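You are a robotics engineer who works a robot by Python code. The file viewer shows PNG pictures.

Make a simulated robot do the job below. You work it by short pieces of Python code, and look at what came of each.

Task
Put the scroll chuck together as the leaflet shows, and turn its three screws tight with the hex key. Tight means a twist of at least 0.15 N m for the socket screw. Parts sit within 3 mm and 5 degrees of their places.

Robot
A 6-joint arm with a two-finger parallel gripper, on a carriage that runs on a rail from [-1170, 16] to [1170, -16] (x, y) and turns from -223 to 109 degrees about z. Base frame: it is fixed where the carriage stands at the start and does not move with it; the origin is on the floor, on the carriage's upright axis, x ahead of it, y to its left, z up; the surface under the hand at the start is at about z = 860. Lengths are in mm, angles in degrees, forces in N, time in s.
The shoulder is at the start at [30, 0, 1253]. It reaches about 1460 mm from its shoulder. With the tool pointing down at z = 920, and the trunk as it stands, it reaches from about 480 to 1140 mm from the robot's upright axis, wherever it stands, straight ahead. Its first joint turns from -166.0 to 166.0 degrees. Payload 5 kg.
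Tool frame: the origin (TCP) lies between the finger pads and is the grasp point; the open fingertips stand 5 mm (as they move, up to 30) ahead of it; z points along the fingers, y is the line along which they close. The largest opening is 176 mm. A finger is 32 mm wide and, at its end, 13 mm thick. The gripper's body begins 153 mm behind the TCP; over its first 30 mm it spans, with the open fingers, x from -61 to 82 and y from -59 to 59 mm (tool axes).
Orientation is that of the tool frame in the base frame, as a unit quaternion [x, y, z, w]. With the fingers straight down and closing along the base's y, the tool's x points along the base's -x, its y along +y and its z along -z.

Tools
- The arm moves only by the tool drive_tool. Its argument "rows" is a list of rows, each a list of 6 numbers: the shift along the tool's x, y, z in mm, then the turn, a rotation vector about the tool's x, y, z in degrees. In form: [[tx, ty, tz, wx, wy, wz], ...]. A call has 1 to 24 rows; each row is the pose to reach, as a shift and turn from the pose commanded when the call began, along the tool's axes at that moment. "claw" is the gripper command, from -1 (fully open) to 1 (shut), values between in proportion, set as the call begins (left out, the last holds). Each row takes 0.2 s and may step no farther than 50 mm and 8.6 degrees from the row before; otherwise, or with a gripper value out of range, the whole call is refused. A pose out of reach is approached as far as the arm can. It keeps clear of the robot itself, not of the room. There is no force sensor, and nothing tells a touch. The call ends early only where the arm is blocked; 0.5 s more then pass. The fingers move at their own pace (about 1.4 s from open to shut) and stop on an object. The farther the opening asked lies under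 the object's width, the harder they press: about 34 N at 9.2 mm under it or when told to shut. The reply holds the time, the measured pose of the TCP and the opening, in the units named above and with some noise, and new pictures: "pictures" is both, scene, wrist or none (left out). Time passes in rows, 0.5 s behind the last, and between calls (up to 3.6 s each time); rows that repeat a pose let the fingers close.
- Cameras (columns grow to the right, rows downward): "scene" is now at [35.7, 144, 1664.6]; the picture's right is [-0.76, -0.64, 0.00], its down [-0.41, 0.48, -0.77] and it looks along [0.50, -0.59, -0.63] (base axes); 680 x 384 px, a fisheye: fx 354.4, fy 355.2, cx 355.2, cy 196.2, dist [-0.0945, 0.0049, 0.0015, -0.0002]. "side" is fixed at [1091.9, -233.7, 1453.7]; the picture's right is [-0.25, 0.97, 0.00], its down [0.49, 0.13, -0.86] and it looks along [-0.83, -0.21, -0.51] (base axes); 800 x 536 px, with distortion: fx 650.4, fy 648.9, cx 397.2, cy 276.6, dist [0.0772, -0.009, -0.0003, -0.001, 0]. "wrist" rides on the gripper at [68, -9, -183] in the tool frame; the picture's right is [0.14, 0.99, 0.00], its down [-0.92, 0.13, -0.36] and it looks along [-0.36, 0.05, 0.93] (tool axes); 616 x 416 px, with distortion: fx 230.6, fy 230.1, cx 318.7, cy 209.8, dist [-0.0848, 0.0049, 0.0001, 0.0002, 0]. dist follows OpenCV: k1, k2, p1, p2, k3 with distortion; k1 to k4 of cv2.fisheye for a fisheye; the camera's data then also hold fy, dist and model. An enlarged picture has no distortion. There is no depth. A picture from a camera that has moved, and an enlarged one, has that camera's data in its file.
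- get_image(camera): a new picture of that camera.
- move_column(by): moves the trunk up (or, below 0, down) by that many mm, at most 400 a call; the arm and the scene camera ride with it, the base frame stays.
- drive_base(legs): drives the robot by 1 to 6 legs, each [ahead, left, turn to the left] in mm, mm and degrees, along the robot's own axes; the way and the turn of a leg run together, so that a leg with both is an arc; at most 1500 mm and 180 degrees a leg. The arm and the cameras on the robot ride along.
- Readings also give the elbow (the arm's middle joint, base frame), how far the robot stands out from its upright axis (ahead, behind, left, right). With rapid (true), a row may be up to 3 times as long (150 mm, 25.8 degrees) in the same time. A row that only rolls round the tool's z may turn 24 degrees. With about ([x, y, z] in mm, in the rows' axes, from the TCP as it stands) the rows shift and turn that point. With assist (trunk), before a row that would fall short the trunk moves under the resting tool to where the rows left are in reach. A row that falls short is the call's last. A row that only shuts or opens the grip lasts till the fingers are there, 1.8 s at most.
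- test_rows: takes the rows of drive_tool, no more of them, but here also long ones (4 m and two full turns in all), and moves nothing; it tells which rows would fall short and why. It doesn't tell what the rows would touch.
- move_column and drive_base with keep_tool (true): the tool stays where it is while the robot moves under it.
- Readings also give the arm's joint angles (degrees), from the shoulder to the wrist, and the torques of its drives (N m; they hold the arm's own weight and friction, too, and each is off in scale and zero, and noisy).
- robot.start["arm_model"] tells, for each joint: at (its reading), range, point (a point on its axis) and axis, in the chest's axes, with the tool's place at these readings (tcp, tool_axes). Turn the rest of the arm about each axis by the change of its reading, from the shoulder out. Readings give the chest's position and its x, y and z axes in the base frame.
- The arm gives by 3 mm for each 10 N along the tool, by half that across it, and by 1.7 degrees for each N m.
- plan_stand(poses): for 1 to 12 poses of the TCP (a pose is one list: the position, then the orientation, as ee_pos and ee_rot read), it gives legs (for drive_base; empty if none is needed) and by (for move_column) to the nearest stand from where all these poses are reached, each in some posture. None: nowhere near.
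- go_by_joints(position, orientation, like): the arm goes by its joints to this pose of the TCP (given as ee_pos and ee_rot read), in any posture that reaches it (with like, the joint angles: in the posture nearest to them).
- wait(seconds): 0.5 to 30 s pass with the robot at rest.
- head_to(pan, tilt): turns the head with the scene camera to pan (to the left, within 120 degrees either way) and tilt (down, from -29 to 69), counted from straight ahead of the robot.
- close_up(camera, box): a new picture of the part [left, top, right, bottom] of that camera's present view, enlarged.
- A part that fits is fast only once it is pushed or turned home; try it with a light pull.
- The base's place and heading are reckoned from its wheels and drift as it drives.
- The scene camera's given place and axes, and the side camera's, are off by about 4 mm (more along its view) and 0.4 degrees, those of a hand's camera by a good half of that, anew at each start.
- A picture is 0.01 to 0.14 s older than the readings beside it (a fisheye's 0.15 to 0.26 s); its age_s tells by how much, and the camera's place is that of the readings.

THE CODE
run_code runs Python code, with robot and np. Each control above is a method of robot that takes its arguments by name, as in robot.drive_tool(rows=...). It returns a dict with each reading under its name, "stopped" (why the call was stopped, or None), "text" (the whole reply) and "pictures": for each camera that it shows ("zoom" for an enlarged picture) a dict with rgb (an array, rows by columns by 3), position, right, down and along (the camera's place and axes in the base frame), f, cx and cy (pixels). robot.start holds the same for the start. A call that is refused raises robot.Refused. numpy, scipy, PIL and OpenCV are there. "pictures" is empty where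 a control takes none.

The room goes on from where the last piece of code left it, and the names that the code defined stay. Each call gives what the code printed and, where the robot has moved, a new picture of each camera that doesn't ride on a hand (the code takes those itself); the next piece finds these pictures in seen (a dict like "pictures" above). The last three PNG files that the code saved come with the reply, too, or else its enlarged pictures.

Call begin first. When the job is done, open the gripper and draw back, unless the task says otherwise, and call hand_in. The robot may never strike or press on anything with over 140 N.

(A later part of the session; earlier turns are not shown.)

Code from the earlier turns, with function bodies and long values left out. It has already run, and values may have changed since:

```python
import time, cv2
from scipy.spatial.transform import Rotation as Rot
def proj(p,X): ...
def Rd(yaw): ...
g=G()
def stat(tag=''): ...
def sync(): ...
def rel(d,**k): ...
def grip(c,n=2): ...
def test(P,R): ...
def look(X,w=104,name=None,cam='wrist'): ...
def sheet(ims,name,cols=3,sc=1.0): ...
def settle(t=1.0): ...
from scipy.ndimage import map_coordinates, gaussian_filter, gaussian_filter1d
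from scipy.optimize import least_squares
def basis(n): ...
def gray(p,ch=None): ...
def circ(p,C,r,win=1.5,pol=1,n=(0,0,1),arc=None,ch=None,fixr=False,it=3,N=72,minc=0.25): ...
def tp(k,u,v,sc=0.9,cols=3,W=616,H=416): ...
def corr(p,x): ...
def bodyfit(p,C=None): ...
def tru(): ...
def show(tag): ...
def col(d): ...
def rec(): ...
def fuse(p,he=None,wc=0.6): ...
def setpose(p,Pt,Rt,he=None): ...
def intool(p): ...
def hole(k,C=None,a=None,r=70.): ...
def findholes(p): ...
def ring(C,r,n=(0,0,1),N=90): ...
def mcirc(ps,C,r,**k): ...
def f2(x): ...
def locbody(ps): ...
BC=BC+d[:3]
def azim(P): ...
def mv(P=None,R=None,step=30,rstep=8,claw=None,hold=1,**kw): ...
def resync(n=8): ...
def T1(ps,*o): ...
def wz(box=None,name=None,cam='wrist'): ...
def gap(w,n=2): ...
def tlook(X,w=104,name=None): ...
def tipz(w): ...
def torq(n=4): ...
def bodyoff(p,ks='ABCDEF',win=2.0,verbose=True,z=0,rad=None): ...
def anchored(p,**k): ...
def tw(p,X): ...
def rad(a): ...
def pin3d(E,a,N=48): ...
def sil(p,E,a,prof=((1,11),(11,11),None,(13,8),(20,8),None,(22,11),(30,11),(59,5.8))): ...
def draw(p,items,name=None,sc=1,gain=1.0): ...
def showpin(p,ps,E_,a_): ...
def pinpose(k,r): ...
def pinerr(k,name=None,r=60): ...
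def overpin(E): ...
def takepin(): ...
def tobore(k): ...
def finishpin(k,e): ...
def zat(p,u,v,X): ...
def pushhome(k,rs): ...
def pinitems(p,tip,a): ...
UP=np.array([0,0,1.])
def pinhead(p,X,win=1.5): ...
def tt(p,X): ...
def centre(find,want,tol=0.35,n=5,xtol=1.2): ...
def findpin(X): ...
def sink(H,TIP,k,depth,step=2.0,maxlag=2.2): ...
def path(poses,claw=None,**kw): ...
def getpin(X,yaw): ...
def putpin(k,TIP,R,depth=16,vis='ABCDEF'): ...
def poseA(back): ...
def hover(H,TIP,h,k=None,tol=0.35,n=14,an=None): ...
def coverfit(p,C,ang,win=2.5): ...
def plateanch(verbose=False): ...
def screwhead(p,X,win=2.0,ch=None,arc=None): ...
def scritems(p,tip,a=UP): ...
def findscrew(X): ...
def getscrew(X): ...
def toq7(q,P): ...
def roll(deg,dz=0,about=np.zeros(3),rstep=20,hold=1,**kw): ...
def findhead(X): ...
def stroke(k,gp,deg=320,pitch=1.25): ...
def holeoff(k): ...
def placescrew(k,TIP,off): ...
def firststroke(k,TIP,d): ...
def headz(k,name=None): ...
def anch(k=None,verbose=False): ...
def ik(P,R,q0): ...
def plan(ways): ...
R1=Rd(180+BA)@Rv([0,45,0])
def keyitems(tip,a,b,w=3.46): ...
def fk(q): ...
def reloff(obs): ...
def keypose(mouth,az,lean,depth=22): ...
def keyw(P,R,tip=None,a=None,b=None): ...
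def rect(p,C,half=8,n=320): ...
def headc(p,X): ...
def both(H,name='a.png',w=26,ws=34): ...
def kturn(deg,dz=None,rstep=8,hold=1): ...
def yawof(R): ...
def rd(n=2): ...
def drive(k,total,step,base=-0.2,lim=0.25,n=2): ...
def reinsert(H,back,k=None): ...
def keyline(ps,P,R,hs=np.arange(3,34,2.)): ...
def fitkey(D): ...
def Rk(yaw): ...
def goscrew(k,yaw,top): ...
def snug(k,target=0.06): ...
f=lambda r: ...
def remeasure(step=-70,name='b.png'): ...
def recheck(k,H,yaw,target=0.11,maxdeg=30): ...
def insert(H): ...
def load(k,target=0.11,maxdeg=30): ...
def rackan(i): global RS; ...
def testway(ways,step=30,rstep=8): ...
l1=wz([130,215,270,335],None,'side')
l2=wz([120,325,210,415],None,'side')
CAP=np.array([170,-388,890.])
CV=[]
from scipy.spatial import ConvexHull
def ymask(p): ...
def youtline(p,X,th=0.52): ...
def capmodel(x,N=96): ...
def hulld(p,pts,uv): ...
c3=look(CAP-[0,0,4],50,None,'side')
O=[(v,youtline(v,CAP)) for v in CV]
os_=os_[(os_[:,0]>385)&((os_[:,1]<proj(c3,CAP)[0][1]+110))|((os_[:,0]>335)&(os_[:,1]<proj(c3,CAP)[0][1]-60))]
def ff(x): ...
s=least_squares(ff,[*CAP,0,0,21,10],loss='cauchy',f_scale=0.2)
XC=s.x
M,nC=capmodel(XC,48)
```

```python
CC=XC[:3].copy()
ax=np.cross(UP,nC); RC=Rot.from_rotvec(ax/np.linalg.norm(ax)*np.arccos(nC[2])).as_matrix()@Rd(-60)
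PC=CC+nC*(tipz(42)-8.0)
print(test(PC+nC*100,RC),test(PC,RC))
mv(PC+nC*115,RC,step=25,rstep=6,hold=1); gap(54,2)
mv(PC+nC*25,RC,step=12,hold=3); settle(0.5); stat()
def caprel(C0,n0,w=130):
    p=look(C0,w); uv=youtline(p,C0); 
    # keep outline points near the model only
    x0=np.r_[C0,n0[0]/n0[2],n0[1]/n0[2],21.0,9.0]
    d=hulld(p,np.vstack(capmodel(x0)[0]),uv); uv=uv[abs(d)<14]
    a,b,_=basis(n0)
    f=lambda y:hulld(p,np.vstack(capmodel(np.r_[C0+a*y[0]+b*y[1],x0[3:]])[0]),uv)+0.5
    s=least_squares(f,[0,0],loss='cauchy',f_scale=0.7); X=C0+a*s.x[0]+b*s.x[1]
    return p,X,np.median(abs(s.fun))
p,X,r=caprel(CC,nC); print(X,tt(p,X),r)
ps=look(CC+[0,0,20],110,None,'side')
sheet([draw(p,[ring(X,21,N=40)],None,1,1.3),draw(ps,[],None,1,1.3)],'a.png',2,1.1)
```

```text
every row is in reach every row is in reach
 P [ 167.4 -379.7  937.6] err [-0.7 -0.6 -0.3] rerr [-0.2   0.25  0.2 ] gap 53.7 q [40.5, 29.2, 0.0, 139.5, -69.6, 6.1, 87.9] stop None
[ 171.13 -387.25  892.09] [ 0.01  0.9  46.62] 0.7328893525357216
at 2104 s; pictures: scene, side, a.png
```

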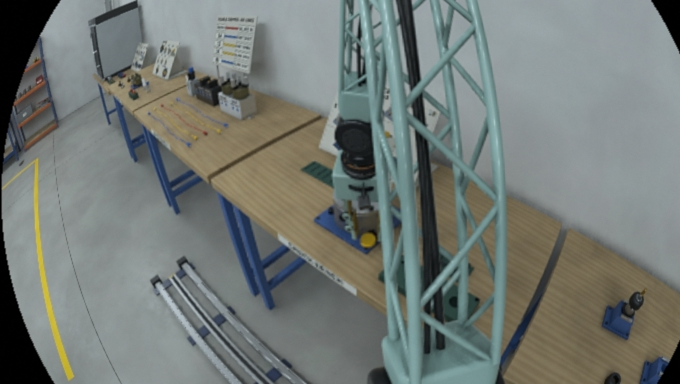

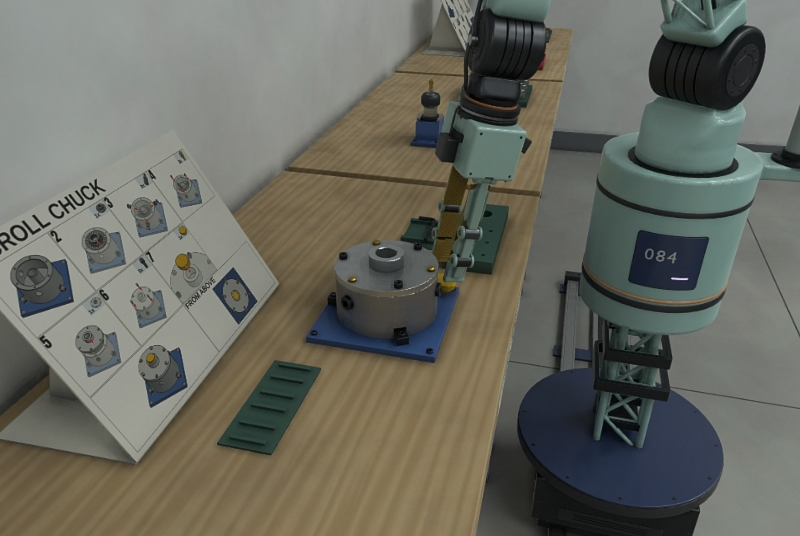

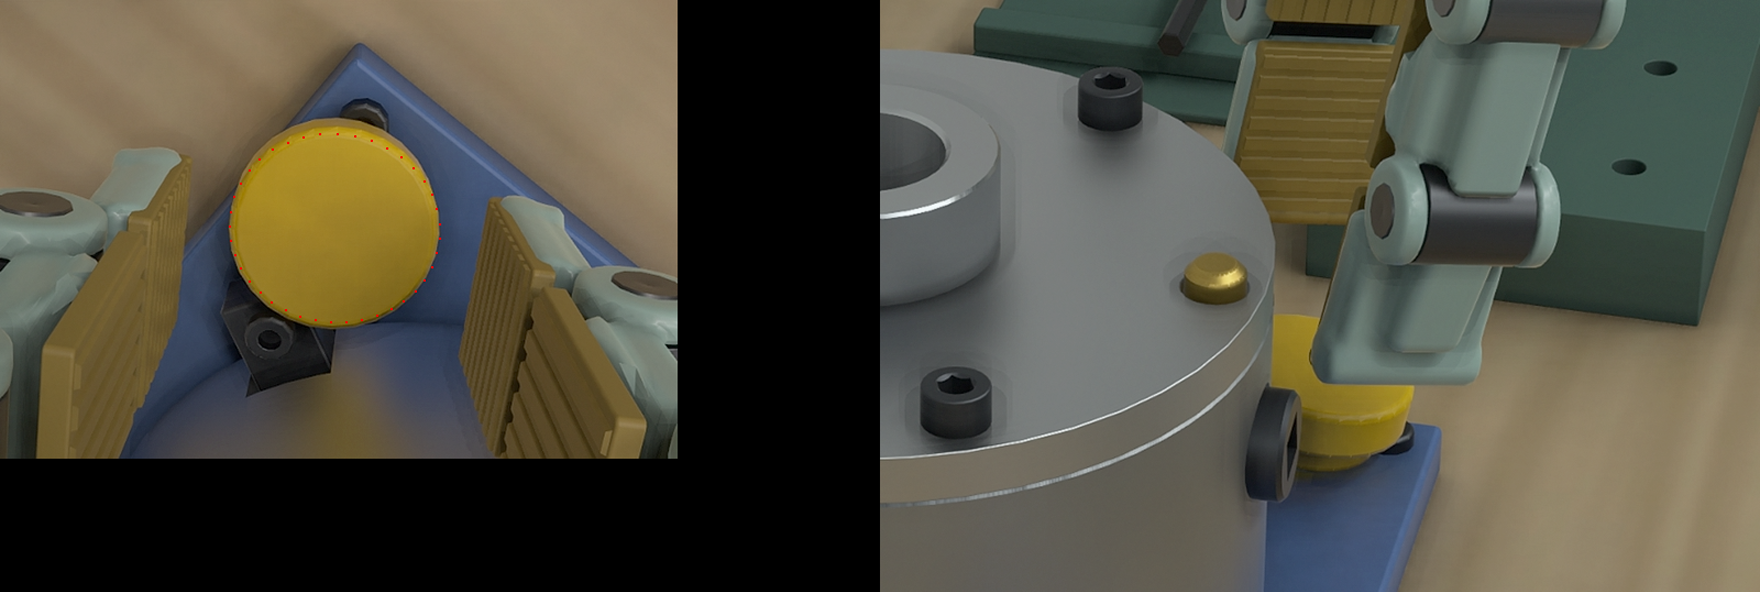

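```python
PCc=PC+RC[:,1]*0.7
plan([(PCc,RC)])
mv(PCc+nC*8,RC,step=3,hold=2); stat()
mv(PCc,RC,step=2,hold=3); settle(0.5); stat()
p,X,r=caprel(CC,nC); print(X,tt(p,X),r)
ps=look(CC+[0,0,5],70,None,'side')
sheet([draw(p,[ring(X,21,N=40)],None,1,1.3),draw(ps,[],None,1,1.3)],'a.png',2,1.1)
```

```text
[ 170. -383.  913.] [ 41.  32.   0. 139. -93.   6. 112.] max q4 140 |q5| 93 |q7| 112 min|q6| 6 step 14
 P [ 170.5 -382.2  921.3] err [ 0.8 -0.4  0.1] rerr [-0.1   0.19  0.2 ] gap 53.7 q [40.6, 31.2, 0.0, 139.4, -88.6, 5.7, 106.9] stop None
 P [ 169.6 -382.5  913.1] err [-0.6  0.7 -0.2] rerr [-0.1   0.19  0.2 ] gap 53.7 q [40.7, 32.0, 0.0, 139.5, -97.2, 5.8, 115.5] stop None
[ 170.94 -387.3   892.09] [-0.26 -0.31 21.58] 1.1321325401271025
at 2108 s; pictures: scene, side, a.png
```

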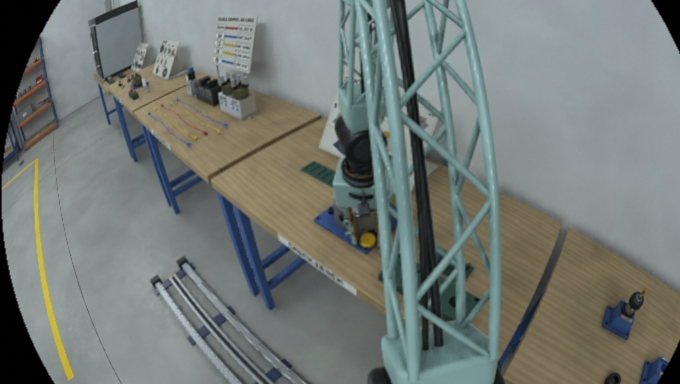

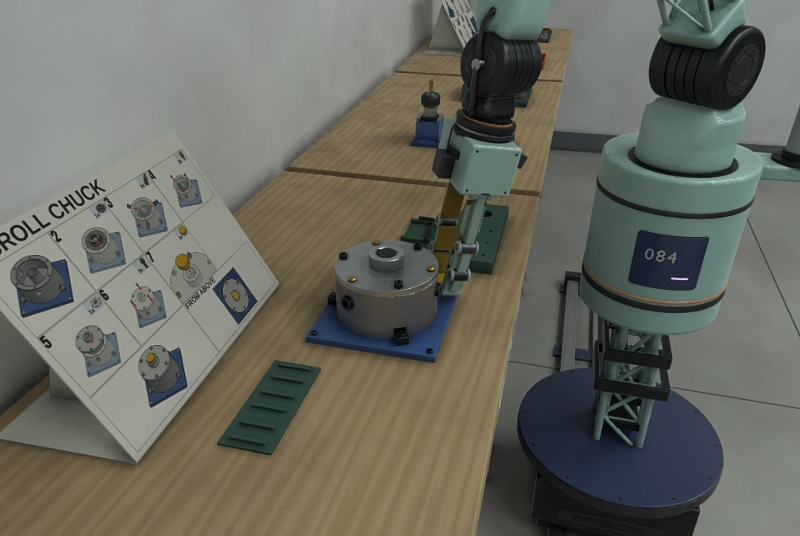

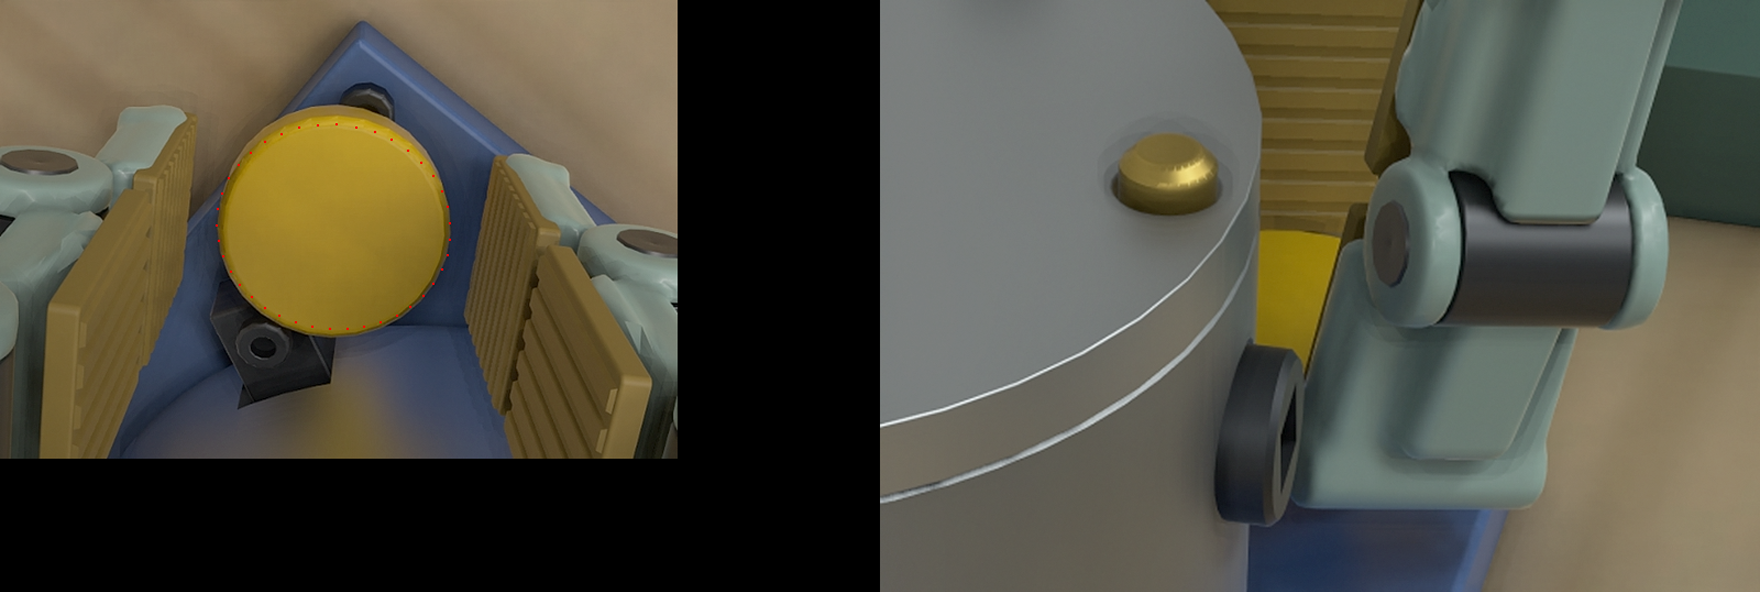

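```python
gap(46,2); gap(40,2); grip(1,3); settle(0.5); stat('gripped')
mv(PCc+nC*30,RC,step=3,hold=1); mv(PCc+nC*130,RC,step=10,hold=1); stat()
mv([165,-365,1060],Rd(-60),step=10,rstep=2,hold=3); settle(0.5); stat()
CT=np.array([0,0,21.6])
p=tlook(CT,130); ps=look(g.P+g.R@(CT+[0,0,8]),60,None,'side')
M,_=capmodel(np.r_[tw(p,CT),0,0,21,9],48)
sheet([draw(p,[M[2]],None,1,1.3),draw(ps,[M[2],M[3]],None,1,1.3)],'a.png',2,1.1)
```

```text
gripped P [ 169.6 -382.5  913. ] err [-0.6  0.7 -0.3] rerr [-0.1   0.19  0.2 ] gap 42.0 q [40.7, 32.0, 0.0, 139.5, -97.2, 5.8, 115.5] stop None
 P [ 161.9 -361.2 1041.7] err [-0.7 -1.1  0.7] rerr [-0.1   0.19  0.2 ] gap 42.0 q [39.2, 17.6, 0.0, 137.7, -21.0, 16.7, 39.9] stop None
 P [ 165.2 -365.  1058.6] err [ 0.2  0.  -1.4] rerr [-0.2   0.11  0.35] gap 42.0 q [42.9, 18.9, 0.0, 130.0, -0.5, 31.1, 16.9] stop None
at 2119 s; pictures: scene, side, a.png
```

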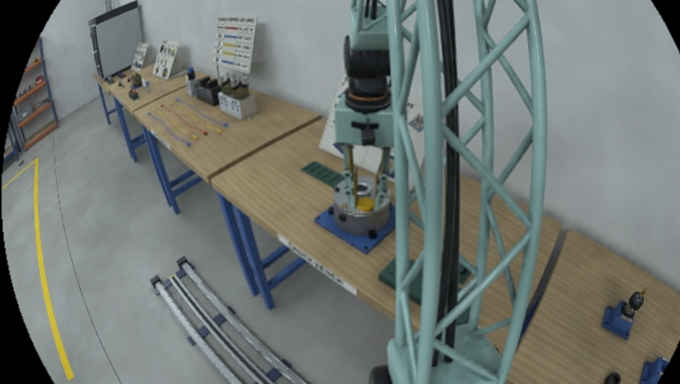

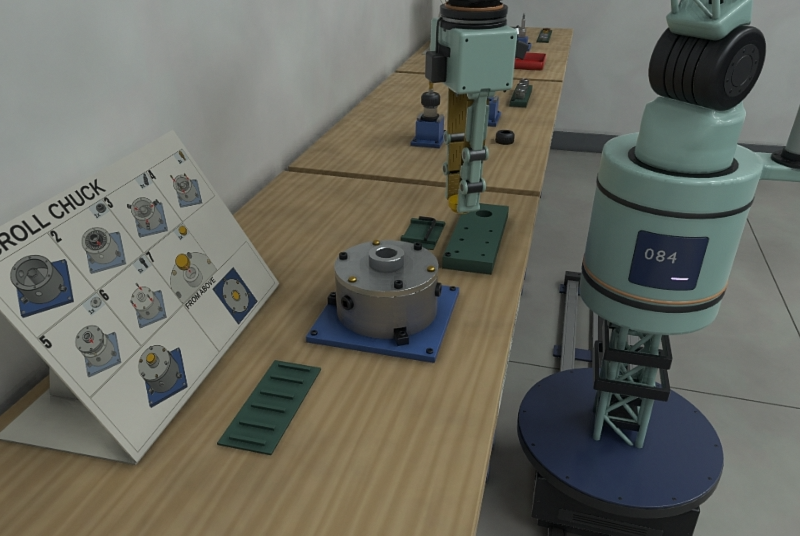

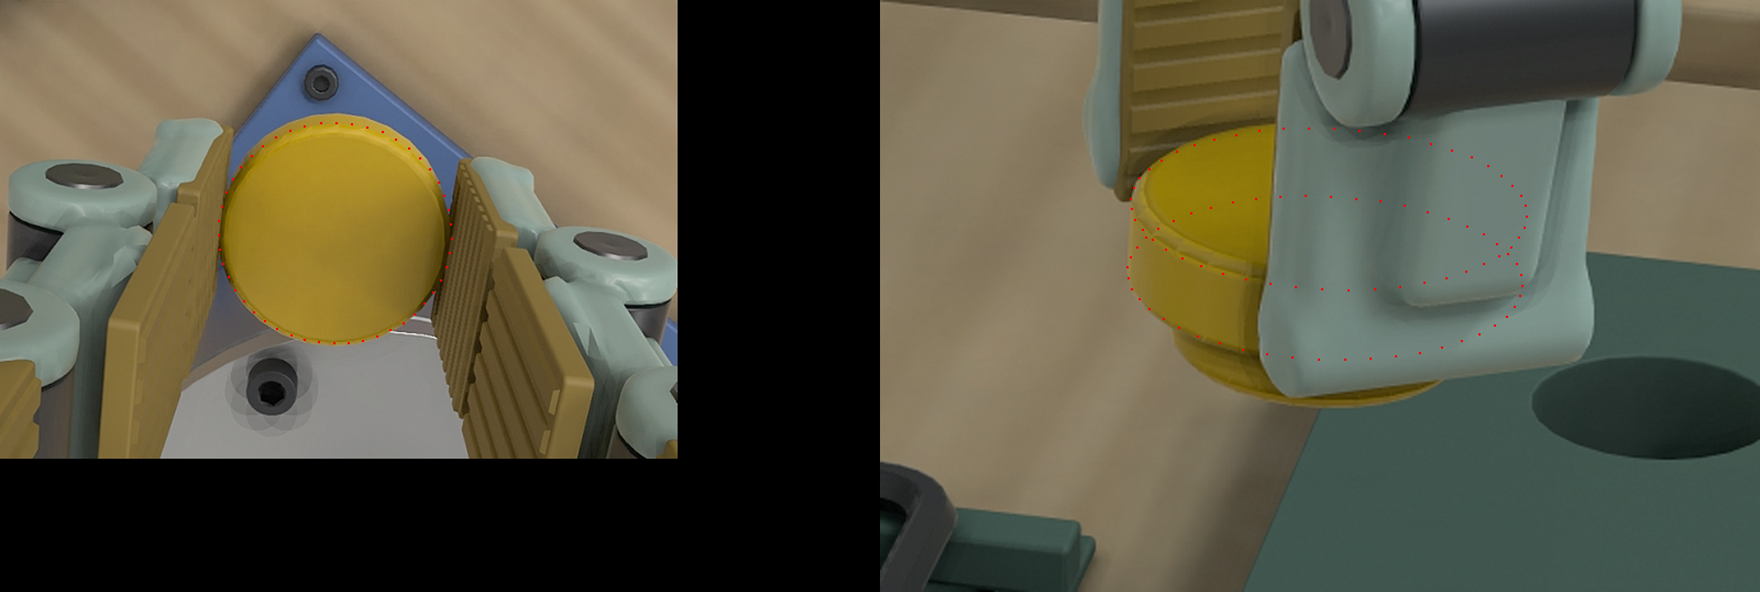

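```python
HUB=np.array([BC[0]+0.3,BC[1],BC[2]+30])
mv([HUB[0],HUB[1],1060],Rd(-60),step=25,hold=1); mv(HUB+[0,0,21.6+18+22],Rd(-60),step=12,hold=2)
OB=[];IM=[]
for yaw in (-165,-130,15,50):
    mv(None,Rd(yaw),hold=3); settle(0.5)
    p0=anch(None,True); ps=look(tw(p0,CT+[0,0,9]),55,None,'side'); pw=setpose(tlook(CT,85),*p0['tool'])
    OB.append((p0['tool'],ps,pw))
    M,_=capmodel(np.r_[tw(p0,CT),0,0,21,9],48)
    IM.append(draw(ps,[M[2],M[3],ring(tw(p0,CT+[0,0,17]),16,N=48)],None,1,1.3))
sheet(IM,'a.png',2,1.0)
```

```text
landmarks 5 [-0.2   0.14 -0.4 ] 0.82
landmarks 5 [ 0.22  0.01 -0.22] 0.78
landmarks 3 [-0.18  0.74  0.02] 0.39
landmarks 4 [-0.07  0.29  0.09] 0.47
at 2135 s; pictures: scene, side, a.png
```

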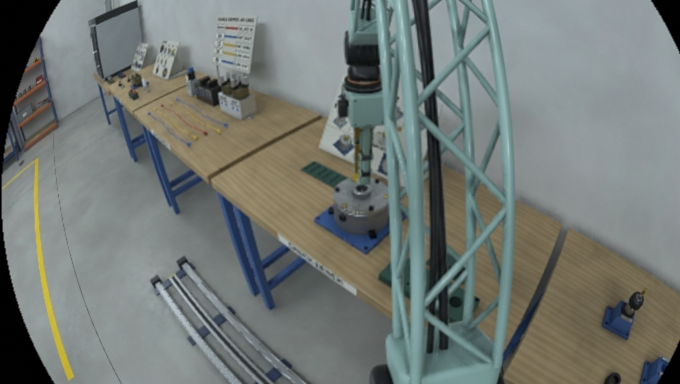

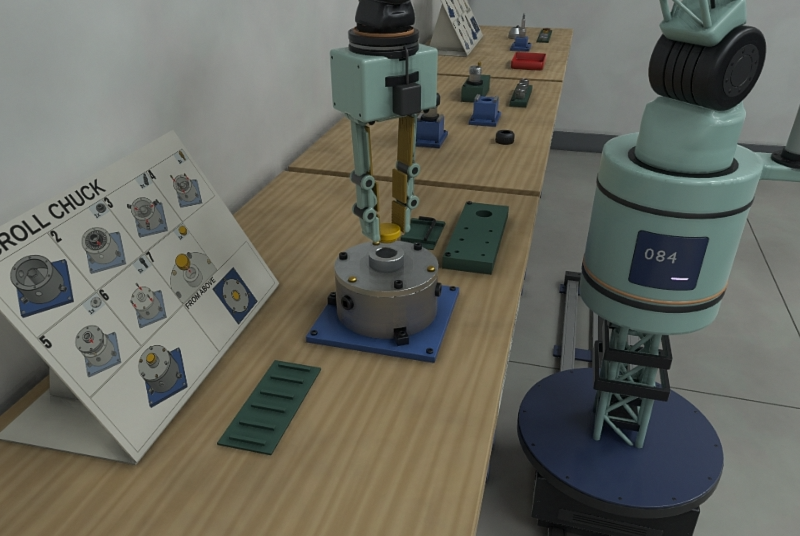

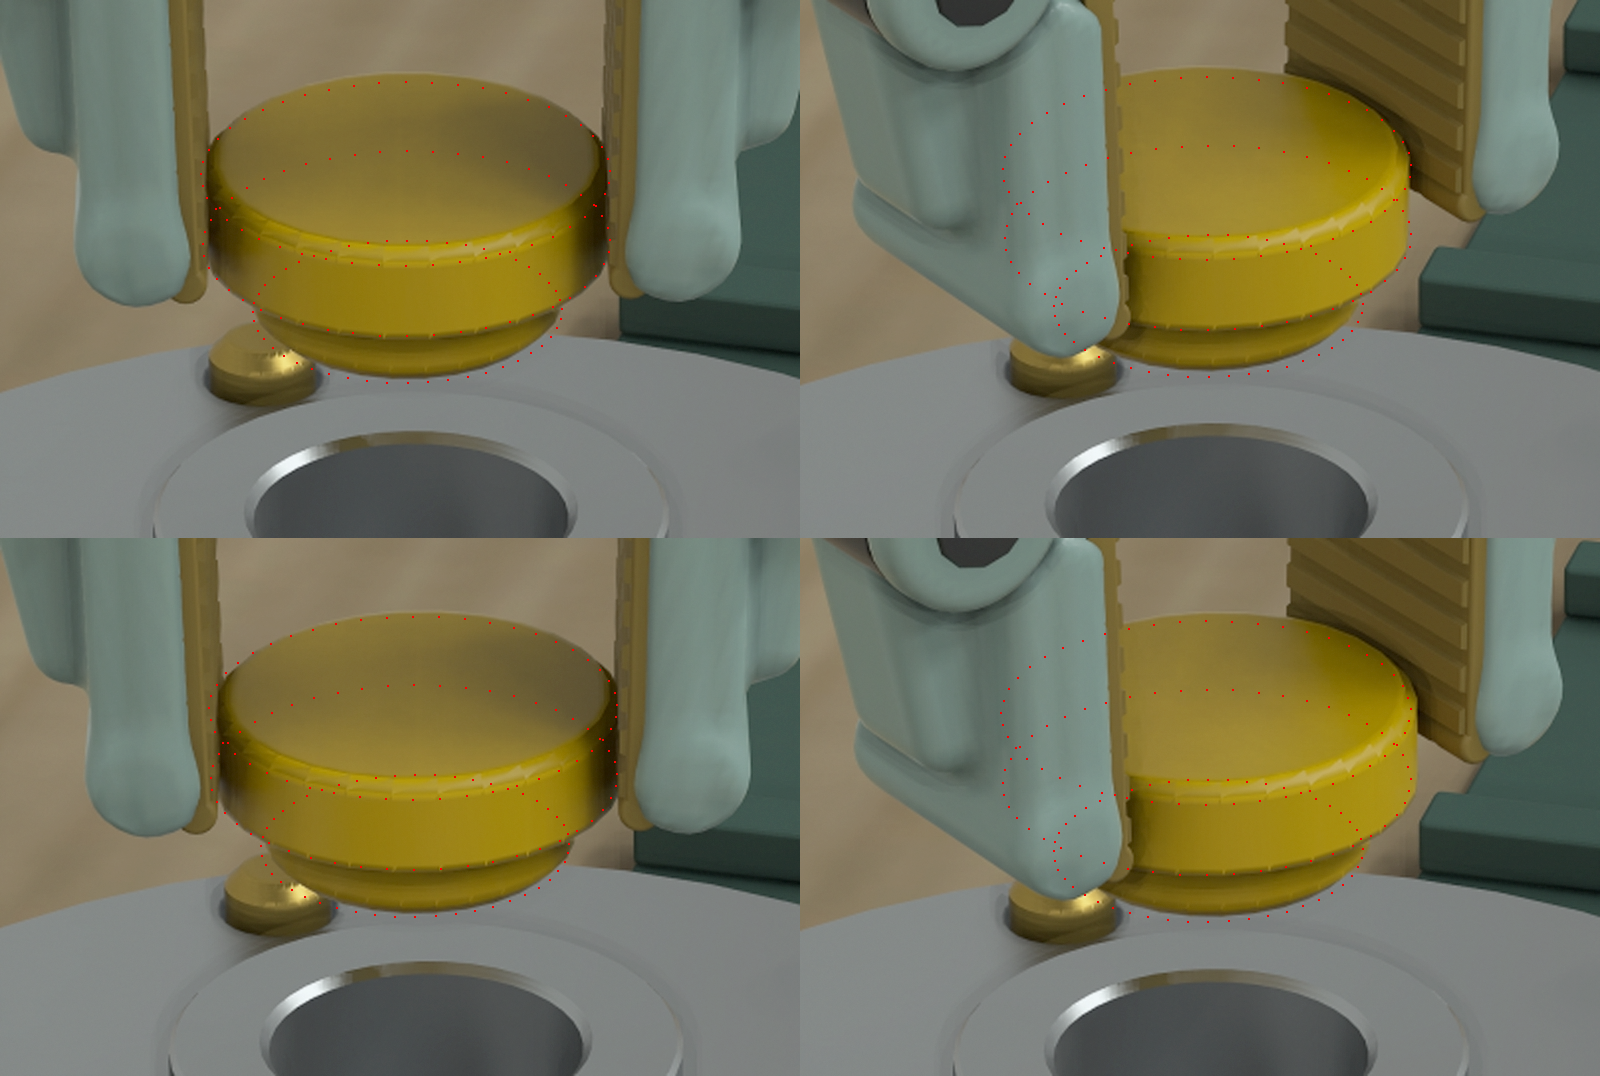

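```python
roll(215,hold=2); print(yawof(g.R))
CB=np.array([-0.15,0.1,21.4+17])
mv(HUB+[0,0,8]-Rd(-165)@CB,Rd(-165),step=8,hold=2)
p,e=hover(HUB,CB,2.0,tol=0.3,n=12)
ps0=look(HUB+[0,0,5],55,None,'side')
p,e=sink(HUB,CB,None,9.5,step=1.5,maxlag=2.2); stat()
ps=look(HUB+[0,0,5],55,None,'side')
sheet([draw(ps0,[],None,1,1.3),draw(ps,[],None,1,1.3)],'a.png',2,1.1)
```

```text
-165.0
landmarks 5 [-1.06 -0.35 -0.66] 0.89
  hover err [0.64 0.57 7.15]
  hover err [-0.69  0.09  0.68]
  hover err [-0.69 -0.22 -0.93]
  hover err [-0.56 -0.19  0.51]
  hover err [-0.12 -0.13 -0.31]
  want 0.2 tip [-0.01 -0.25  0.15] [0.39, -48.33, 2.06, -13.91, 0.09, -0.88, -0.19]
  want -1.3 tip [-0.12 -0.11 -1.4 ] [1.98, -49.05, 1.14, -13.49, -0.03, -0.78, -0.16]
  want -2.8 tip [ 0.07  0.05 -2.82] [0.42, -48.13, 2.25, -12.44, -0.05, -1.07, -0.43]
  want -4.3 tip [ 0.04 -0.04 -3.98] [-0.49, -49.58, 2.0, -14.39, 0.02, -0.69, -0.16]
  want -5.8 tip [ 0.14 -0.01 -5.39] [0.87, -48.35, 2.46, -13.73, -0.03, -0.88, -0.34]
  want -7.3 tip [ 0.12  0.06 -6.87] [1.27, -48.13, 1.62, -13.58, 0.0, -0.9, -0.04]
  want -8.8 tip [ 0.72 -0.36 -7.17] [1.62, -46.86, 1.42, -13.2, -0.05, -1.31, -0.3]
  want -9.5 tip [ 0.71 -0.38 -7.26] [0.36, -45.74, 1.01, -12.15, 0.03, -1.39, -0.38]
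  lagging
 P [ 255.  -464.5 1009.2] err [ 0.3 -0.5  2.4] rerr [0.   0.   0.06] gap 42.0 q [43.9, 30.6, 0.0, 115.6, 0.0, 33.9, 120.7] stop None
at 2150 s; pictures: scene, side, a.png
```

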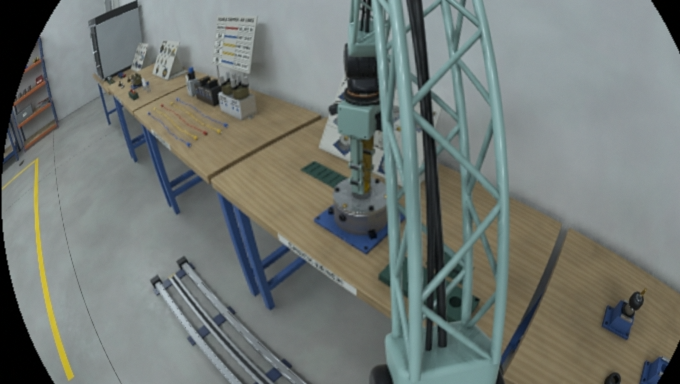

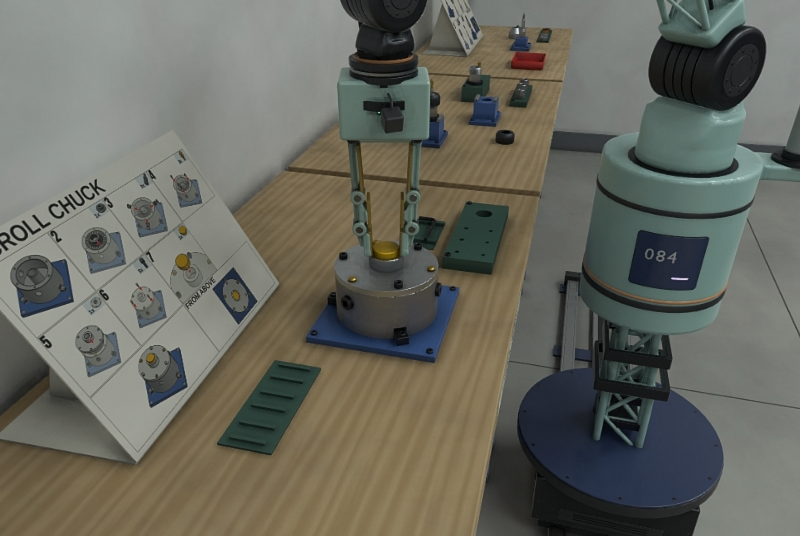

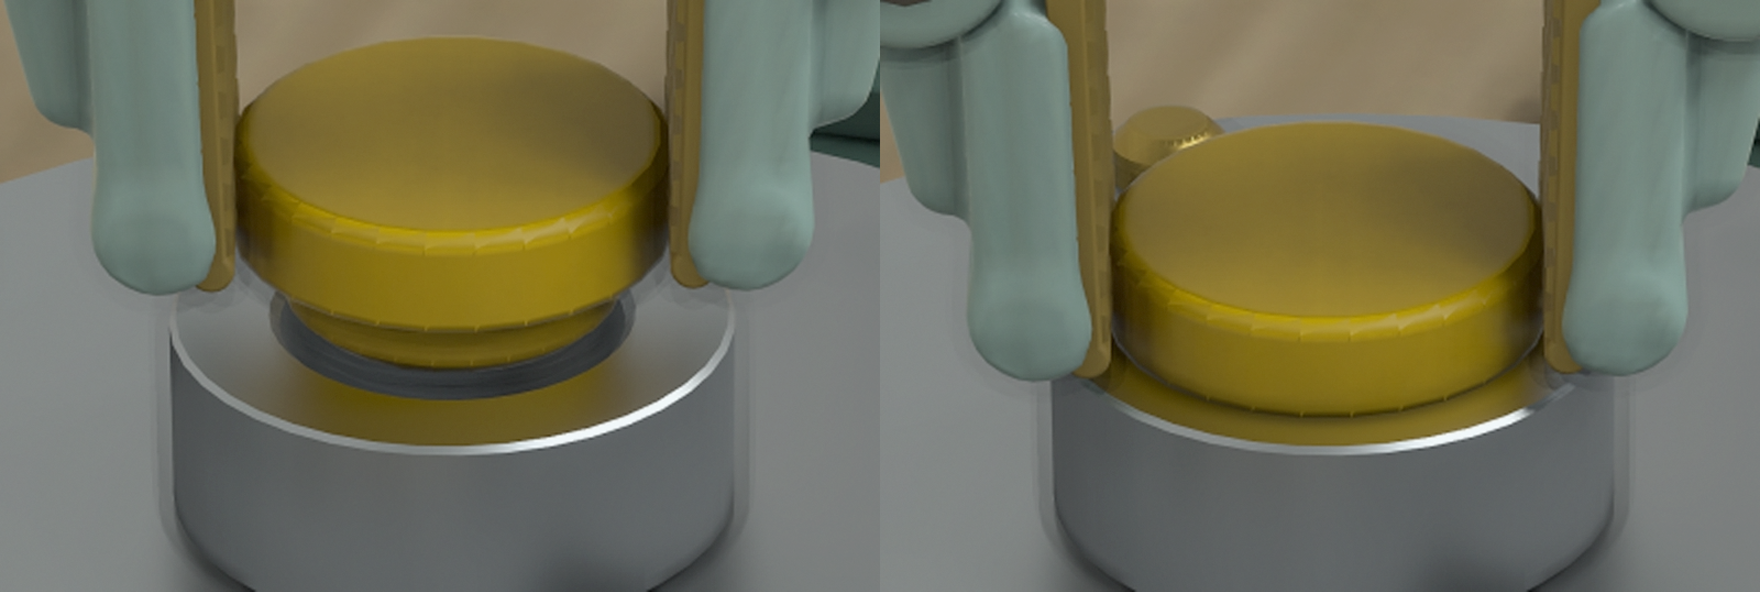

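```python
rel([0,0,2],hold=2); gap(54,3); rel([0,0,35],hold=2)
def capfit(name=None):
    ps=look(HUB+[0,0,3],50,None,'side')
    a_=np.degrees(np.arctan2(*(ps['position']-HUB)[[1,0]]))
    top=circ(ps,HUB+[0,0,8.6],20.3,2.0,pol=-1,arc=[(a_+130,a_+230)],ch=[1,1,-2],fixr=True,it=4)
    X=zat(ps,*proj(ps,top[0])[0],HUB); print('cap top edge z-hub',round(X[2]-HUB[2],2),(X-HUB)[:2],top[2:])
    return ps,X
ps1,X1=capfit()
gap(10,3); TZ=tipz(10)
mv(HUB+[0,0,9.3+TZ+3],Rd(-165),step=8,hold=2); b=torq(3); print(b); z0=g.P[2]
for d in (2,2,2,2,2,1.5):
    rel([0,0,-d],hold=2); p=anch(); print(round(g.P[2]-z0,1),'tips above hub',(tw(p,[0,0,TZ])-HUB).round(1),(np.array(g.r['joint torques'])-b).round(1))
ps2=look(HUB+[0,0,3],50,None,'side')
rel([0,0,40],hold=2); ps3,X3=capfit()
sheet([draw(ps1,[ring(HUB,21,N=40)],None,1,1.3),draw(ps2,[],None,1,1.3),draw(ps3,[ring(HUB,21,N=40)],None,1,1.3)],'a.png',2,1.0)
```

```text
cap top edge z-hub 9.36 [ 0.07 -0.26] (0.04033937631969664, 0.75)
[  1.15 -48.27   1.85 -13.38  -0.11  -0.87  -0.24]
-2.0 tips above hub [ 0.1  1.1 11.1] [ 0.7  0.9  0.1  0.7 -0.  -0.3 -0.1]
-4.0 tips above hub [ 0.1  1.3 11.1] [-0.7  2.5 -0.5  1.1 -0.  -0.4 -0. ]
-6.0 tips above hub [ 0.1  1.3 11.1] [-0.2  7.7  0.3  3.8  0.1 -0.3 -0. ]
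-8.0 tips above hub [ 0.2  1.2 11. ] [ 0.5 11.  -0.5  3.4 -0.4 -1.2  0.1]
PROBLEM 8.73342246399506 0.12962344189455346 clock: 2160.2
ee_pos: [255.4, -462.1, 1015.4]
ee_rot: [0.991, 0.131, 0.0, -0.001]
finger_gap: 10.7
joint angles: [43.9, 30.2, 0.0, 115.4, 0.1, 34.5, 120.6]
joint torques: [4.0, -35.55, 1.53, -9.31, -0.76, -2.29, -0.13]
elbow: [39.6, -251.9, 1712.3]
joints allow a turn about the tool's z of: [50.0, -290.0]
trunk travel left (down, up): [-138.0, 212.0]
robot x, y, heading: [-255.0, 3.2, -0.3]
stands out: [1654.0, 1147.0, 350.0, 535.0]
chest position: [-253.3, 3.4, 1171.6]
chest axes: [[1.0, -0.0062, 0.0005], [0.0062, 1.0, -0.0006], [-0.0004, 0.0006, 1.0]]
head pan, tilt: [-49.9, 39.3]
Traceback (most recent call last):
  File "code6", line 37, in rel
    def rel(d,**k): return mv(g.P+np.array(d,float),**k)
                           ~~^^^^^^^^^^^^^^^^^^^^^^^^^^^
  File "code20", line 25, in mv
    return path(ps+[(P,R)]*hold,claw,**kw)
  File "code54", line 6, in path
    _path(poses[:n],claw,**kw); poses=poses[n:]
    ~~~~~^^^^^^^^^^^^^^^^^^^^^
  File "code20", line 14, in path
    print('PROBLEM',e,er,g.r['text']); raise RuntimeError('off path')
                                       ^^^^^^^^^^^^^^^^^^^^^^^^^^^^^^
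RuntimeError: off path
at 2160 s; pictures: scene, side, 6672_zoom.png, 6673_zoom.png, 6674_zoom.png
```

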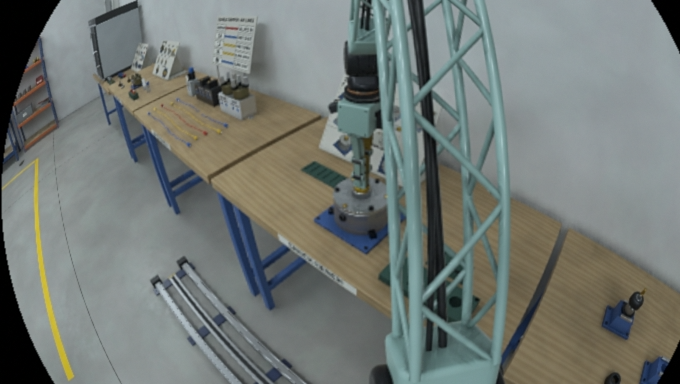

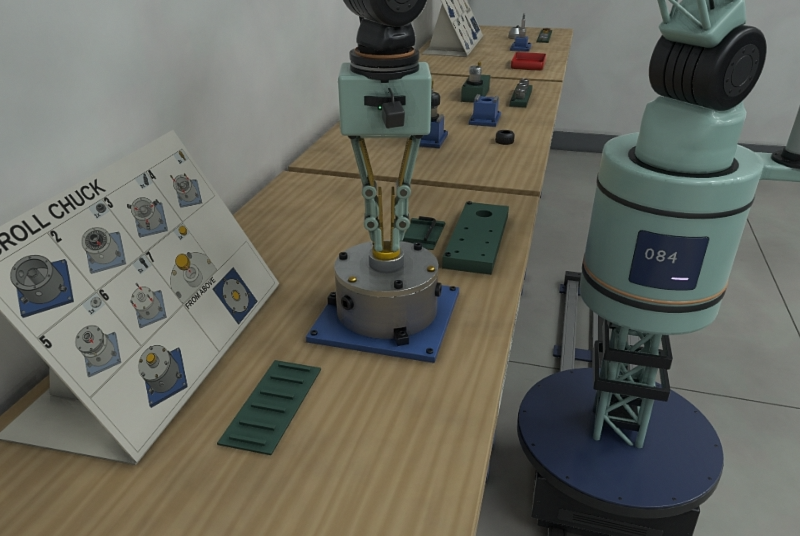

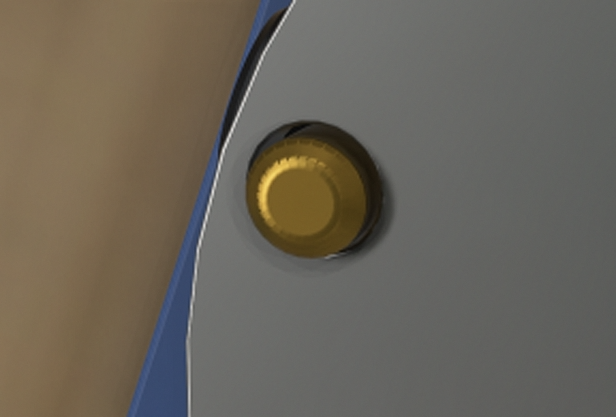

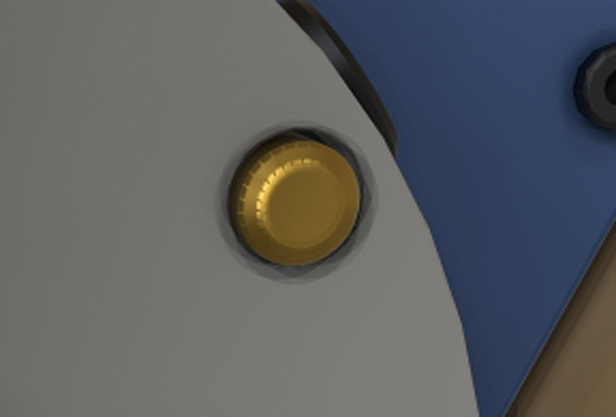

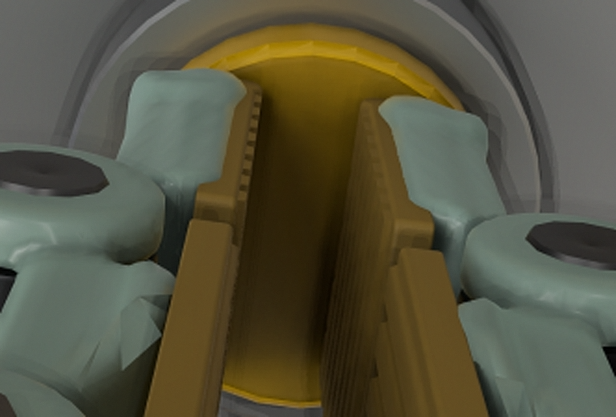

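```python
ps2=look(HUB+[0,0,3],50,None,'side')
path([(g.P+[0,0,d],g.R) for d in (5,10,30,50,50)]); ps3,X3=capfit()
a_=np.degrees(np.arctan2(*(ps3['position']-HUB)[[1,0]]))
hb=circ(ps3,HUB-[0,0,0.4],26.6,1.5,pol=0,arc=[(a_-80,a_+80)],it=3); print('hub edge',hb[0]-HUB,hb[1:])
z1=look(HUB+rad(a_)*21,20,None,'side'); z2=look(HUB+rad(a_+90)*21,20,None,'side')
sheet([draw(ps1,[ring(HUB,21,N=40)],None,1,1.3),draw(ps3,[ring(HUB,21,N=40)],None,1,1.3),draw(z1,[],None,1,1.5),draw(z2,[],None,1,1.5)],'a.png',2,1.0)
```

```text
cap top edge z-hub 9.36 [ 0.06 -0.23] (0.06928084165826576, 0.8)
hub edge [ 0.78  0.37 -0.4 ] (np.float64(26.96300405477555), 0.019916129181483555, 0.875)
at 2162 s; pictures: scene, side, a.png
```

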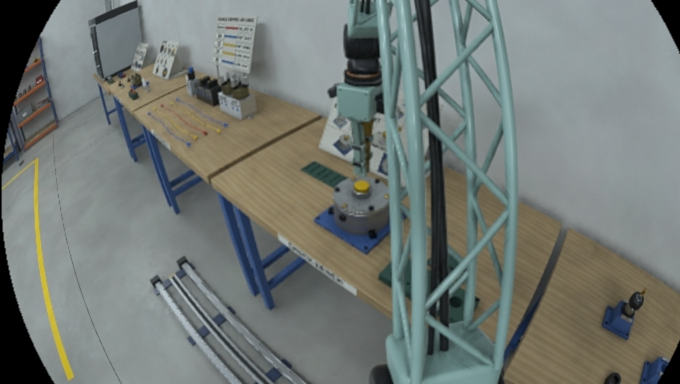

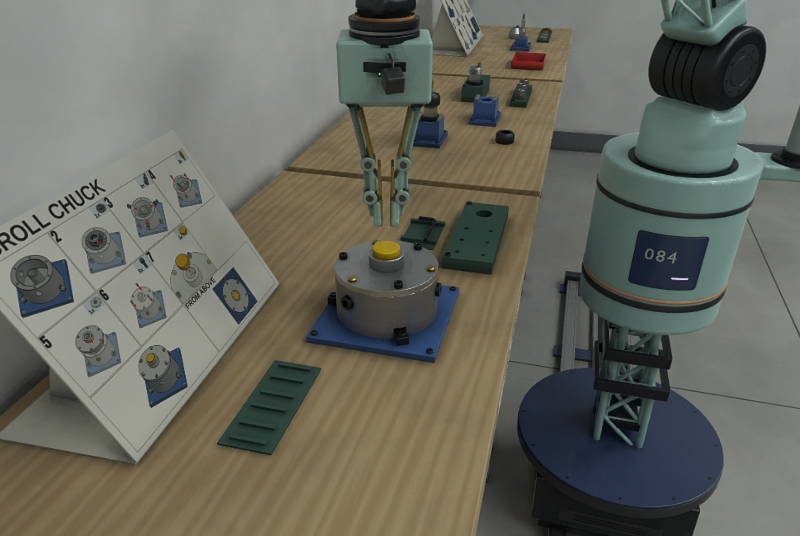

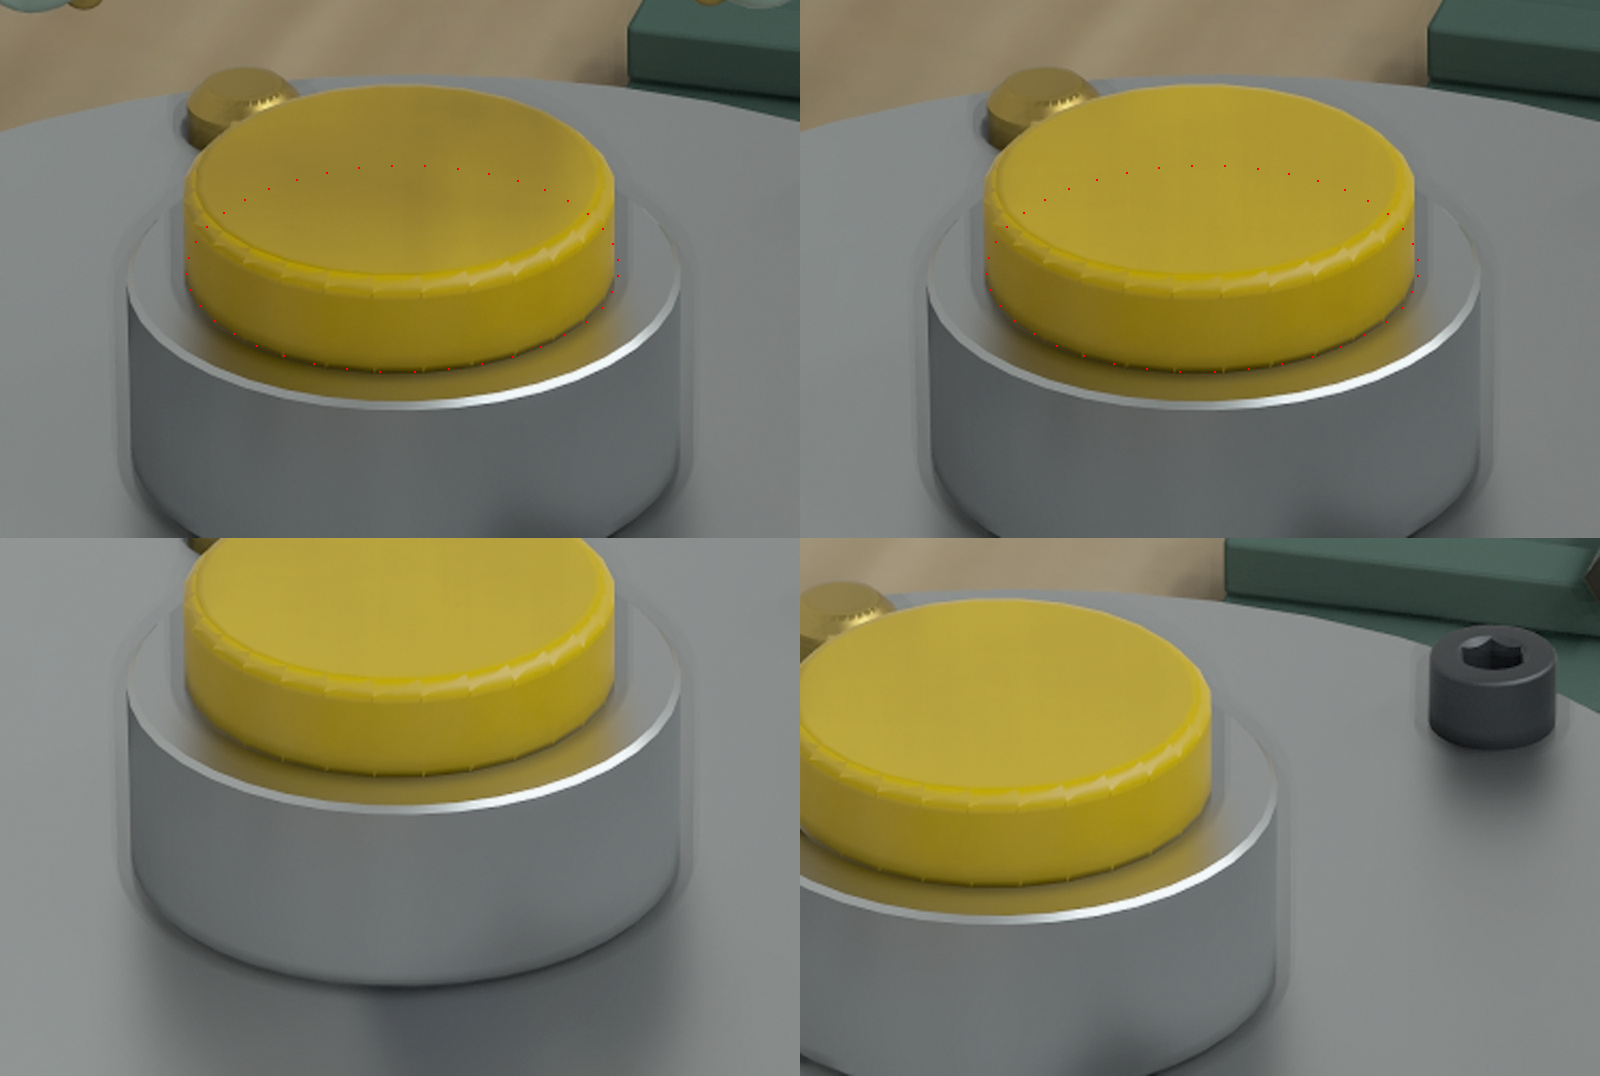

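```python
gap(54,3); T=HUB+[0,0,9.6+21.8]
mv(T+[0,0,12],Rd(-165),step=10,hold=2); p=anch(); e=p['tool'][0]-g.P; print(e)
mv(T-e*[1,1,0],Rd(-165),step=4,hold=2); gap(45,2); gap(38.5,3); settle(0.5); stat(); b=torq(3)
psa,Xa=capfit(); za=anch()['tool'][0]
rel([0,0,1.8],hold=3); t=torq(3); psb,Xb=capfit(); print((t-b).round(1),anch()['tool'][0]-za)
rel([0,0,-4.0],hold=3); psc,Xc=capfit(); rel([0,0,2.2],hold=2)
gap(54,3); rel([0,0,40],hold=2); psd,Xd=capfit()
sheet([draw(q,[ring(HUB,21,N=40)],None,1,1.3) for q in (psa,psb,psc,psd)],'a.png',2,1.0)
```

```text
[0.2  0.96 0.1 ]
 P [ 254.2 -463.1 1009. ] err [-0.1  1.5 -0.6] rerr [-0.01  0.11 -0.07] gap 42.0 q [43.9, 30.6, 0.0, 115.6, -0.2, 33.9, 120.9] stop None
cap top edge z-hub 9.36 [ 0.08 -0.28] (0.05196913560804006, 0.75)
cap top edge z-hub 9.36 [ 0.07 -0.27] (0.06424779495832666, 0.75)
[ 0.6 -4.2 -0.8 -1.7  0.2  0.3 -0. ] [-0.01  0.11  0.14]
cap top edge z-hub 9.35 [ 0.08 -0.29] (0.05594360344543503, 0.75)
cap top edge z-hub 9.36 [ 0.06 -0.24] (0.04120579291576121, 0.75)
at 2175 s; pictures: scene, side, a.png
```

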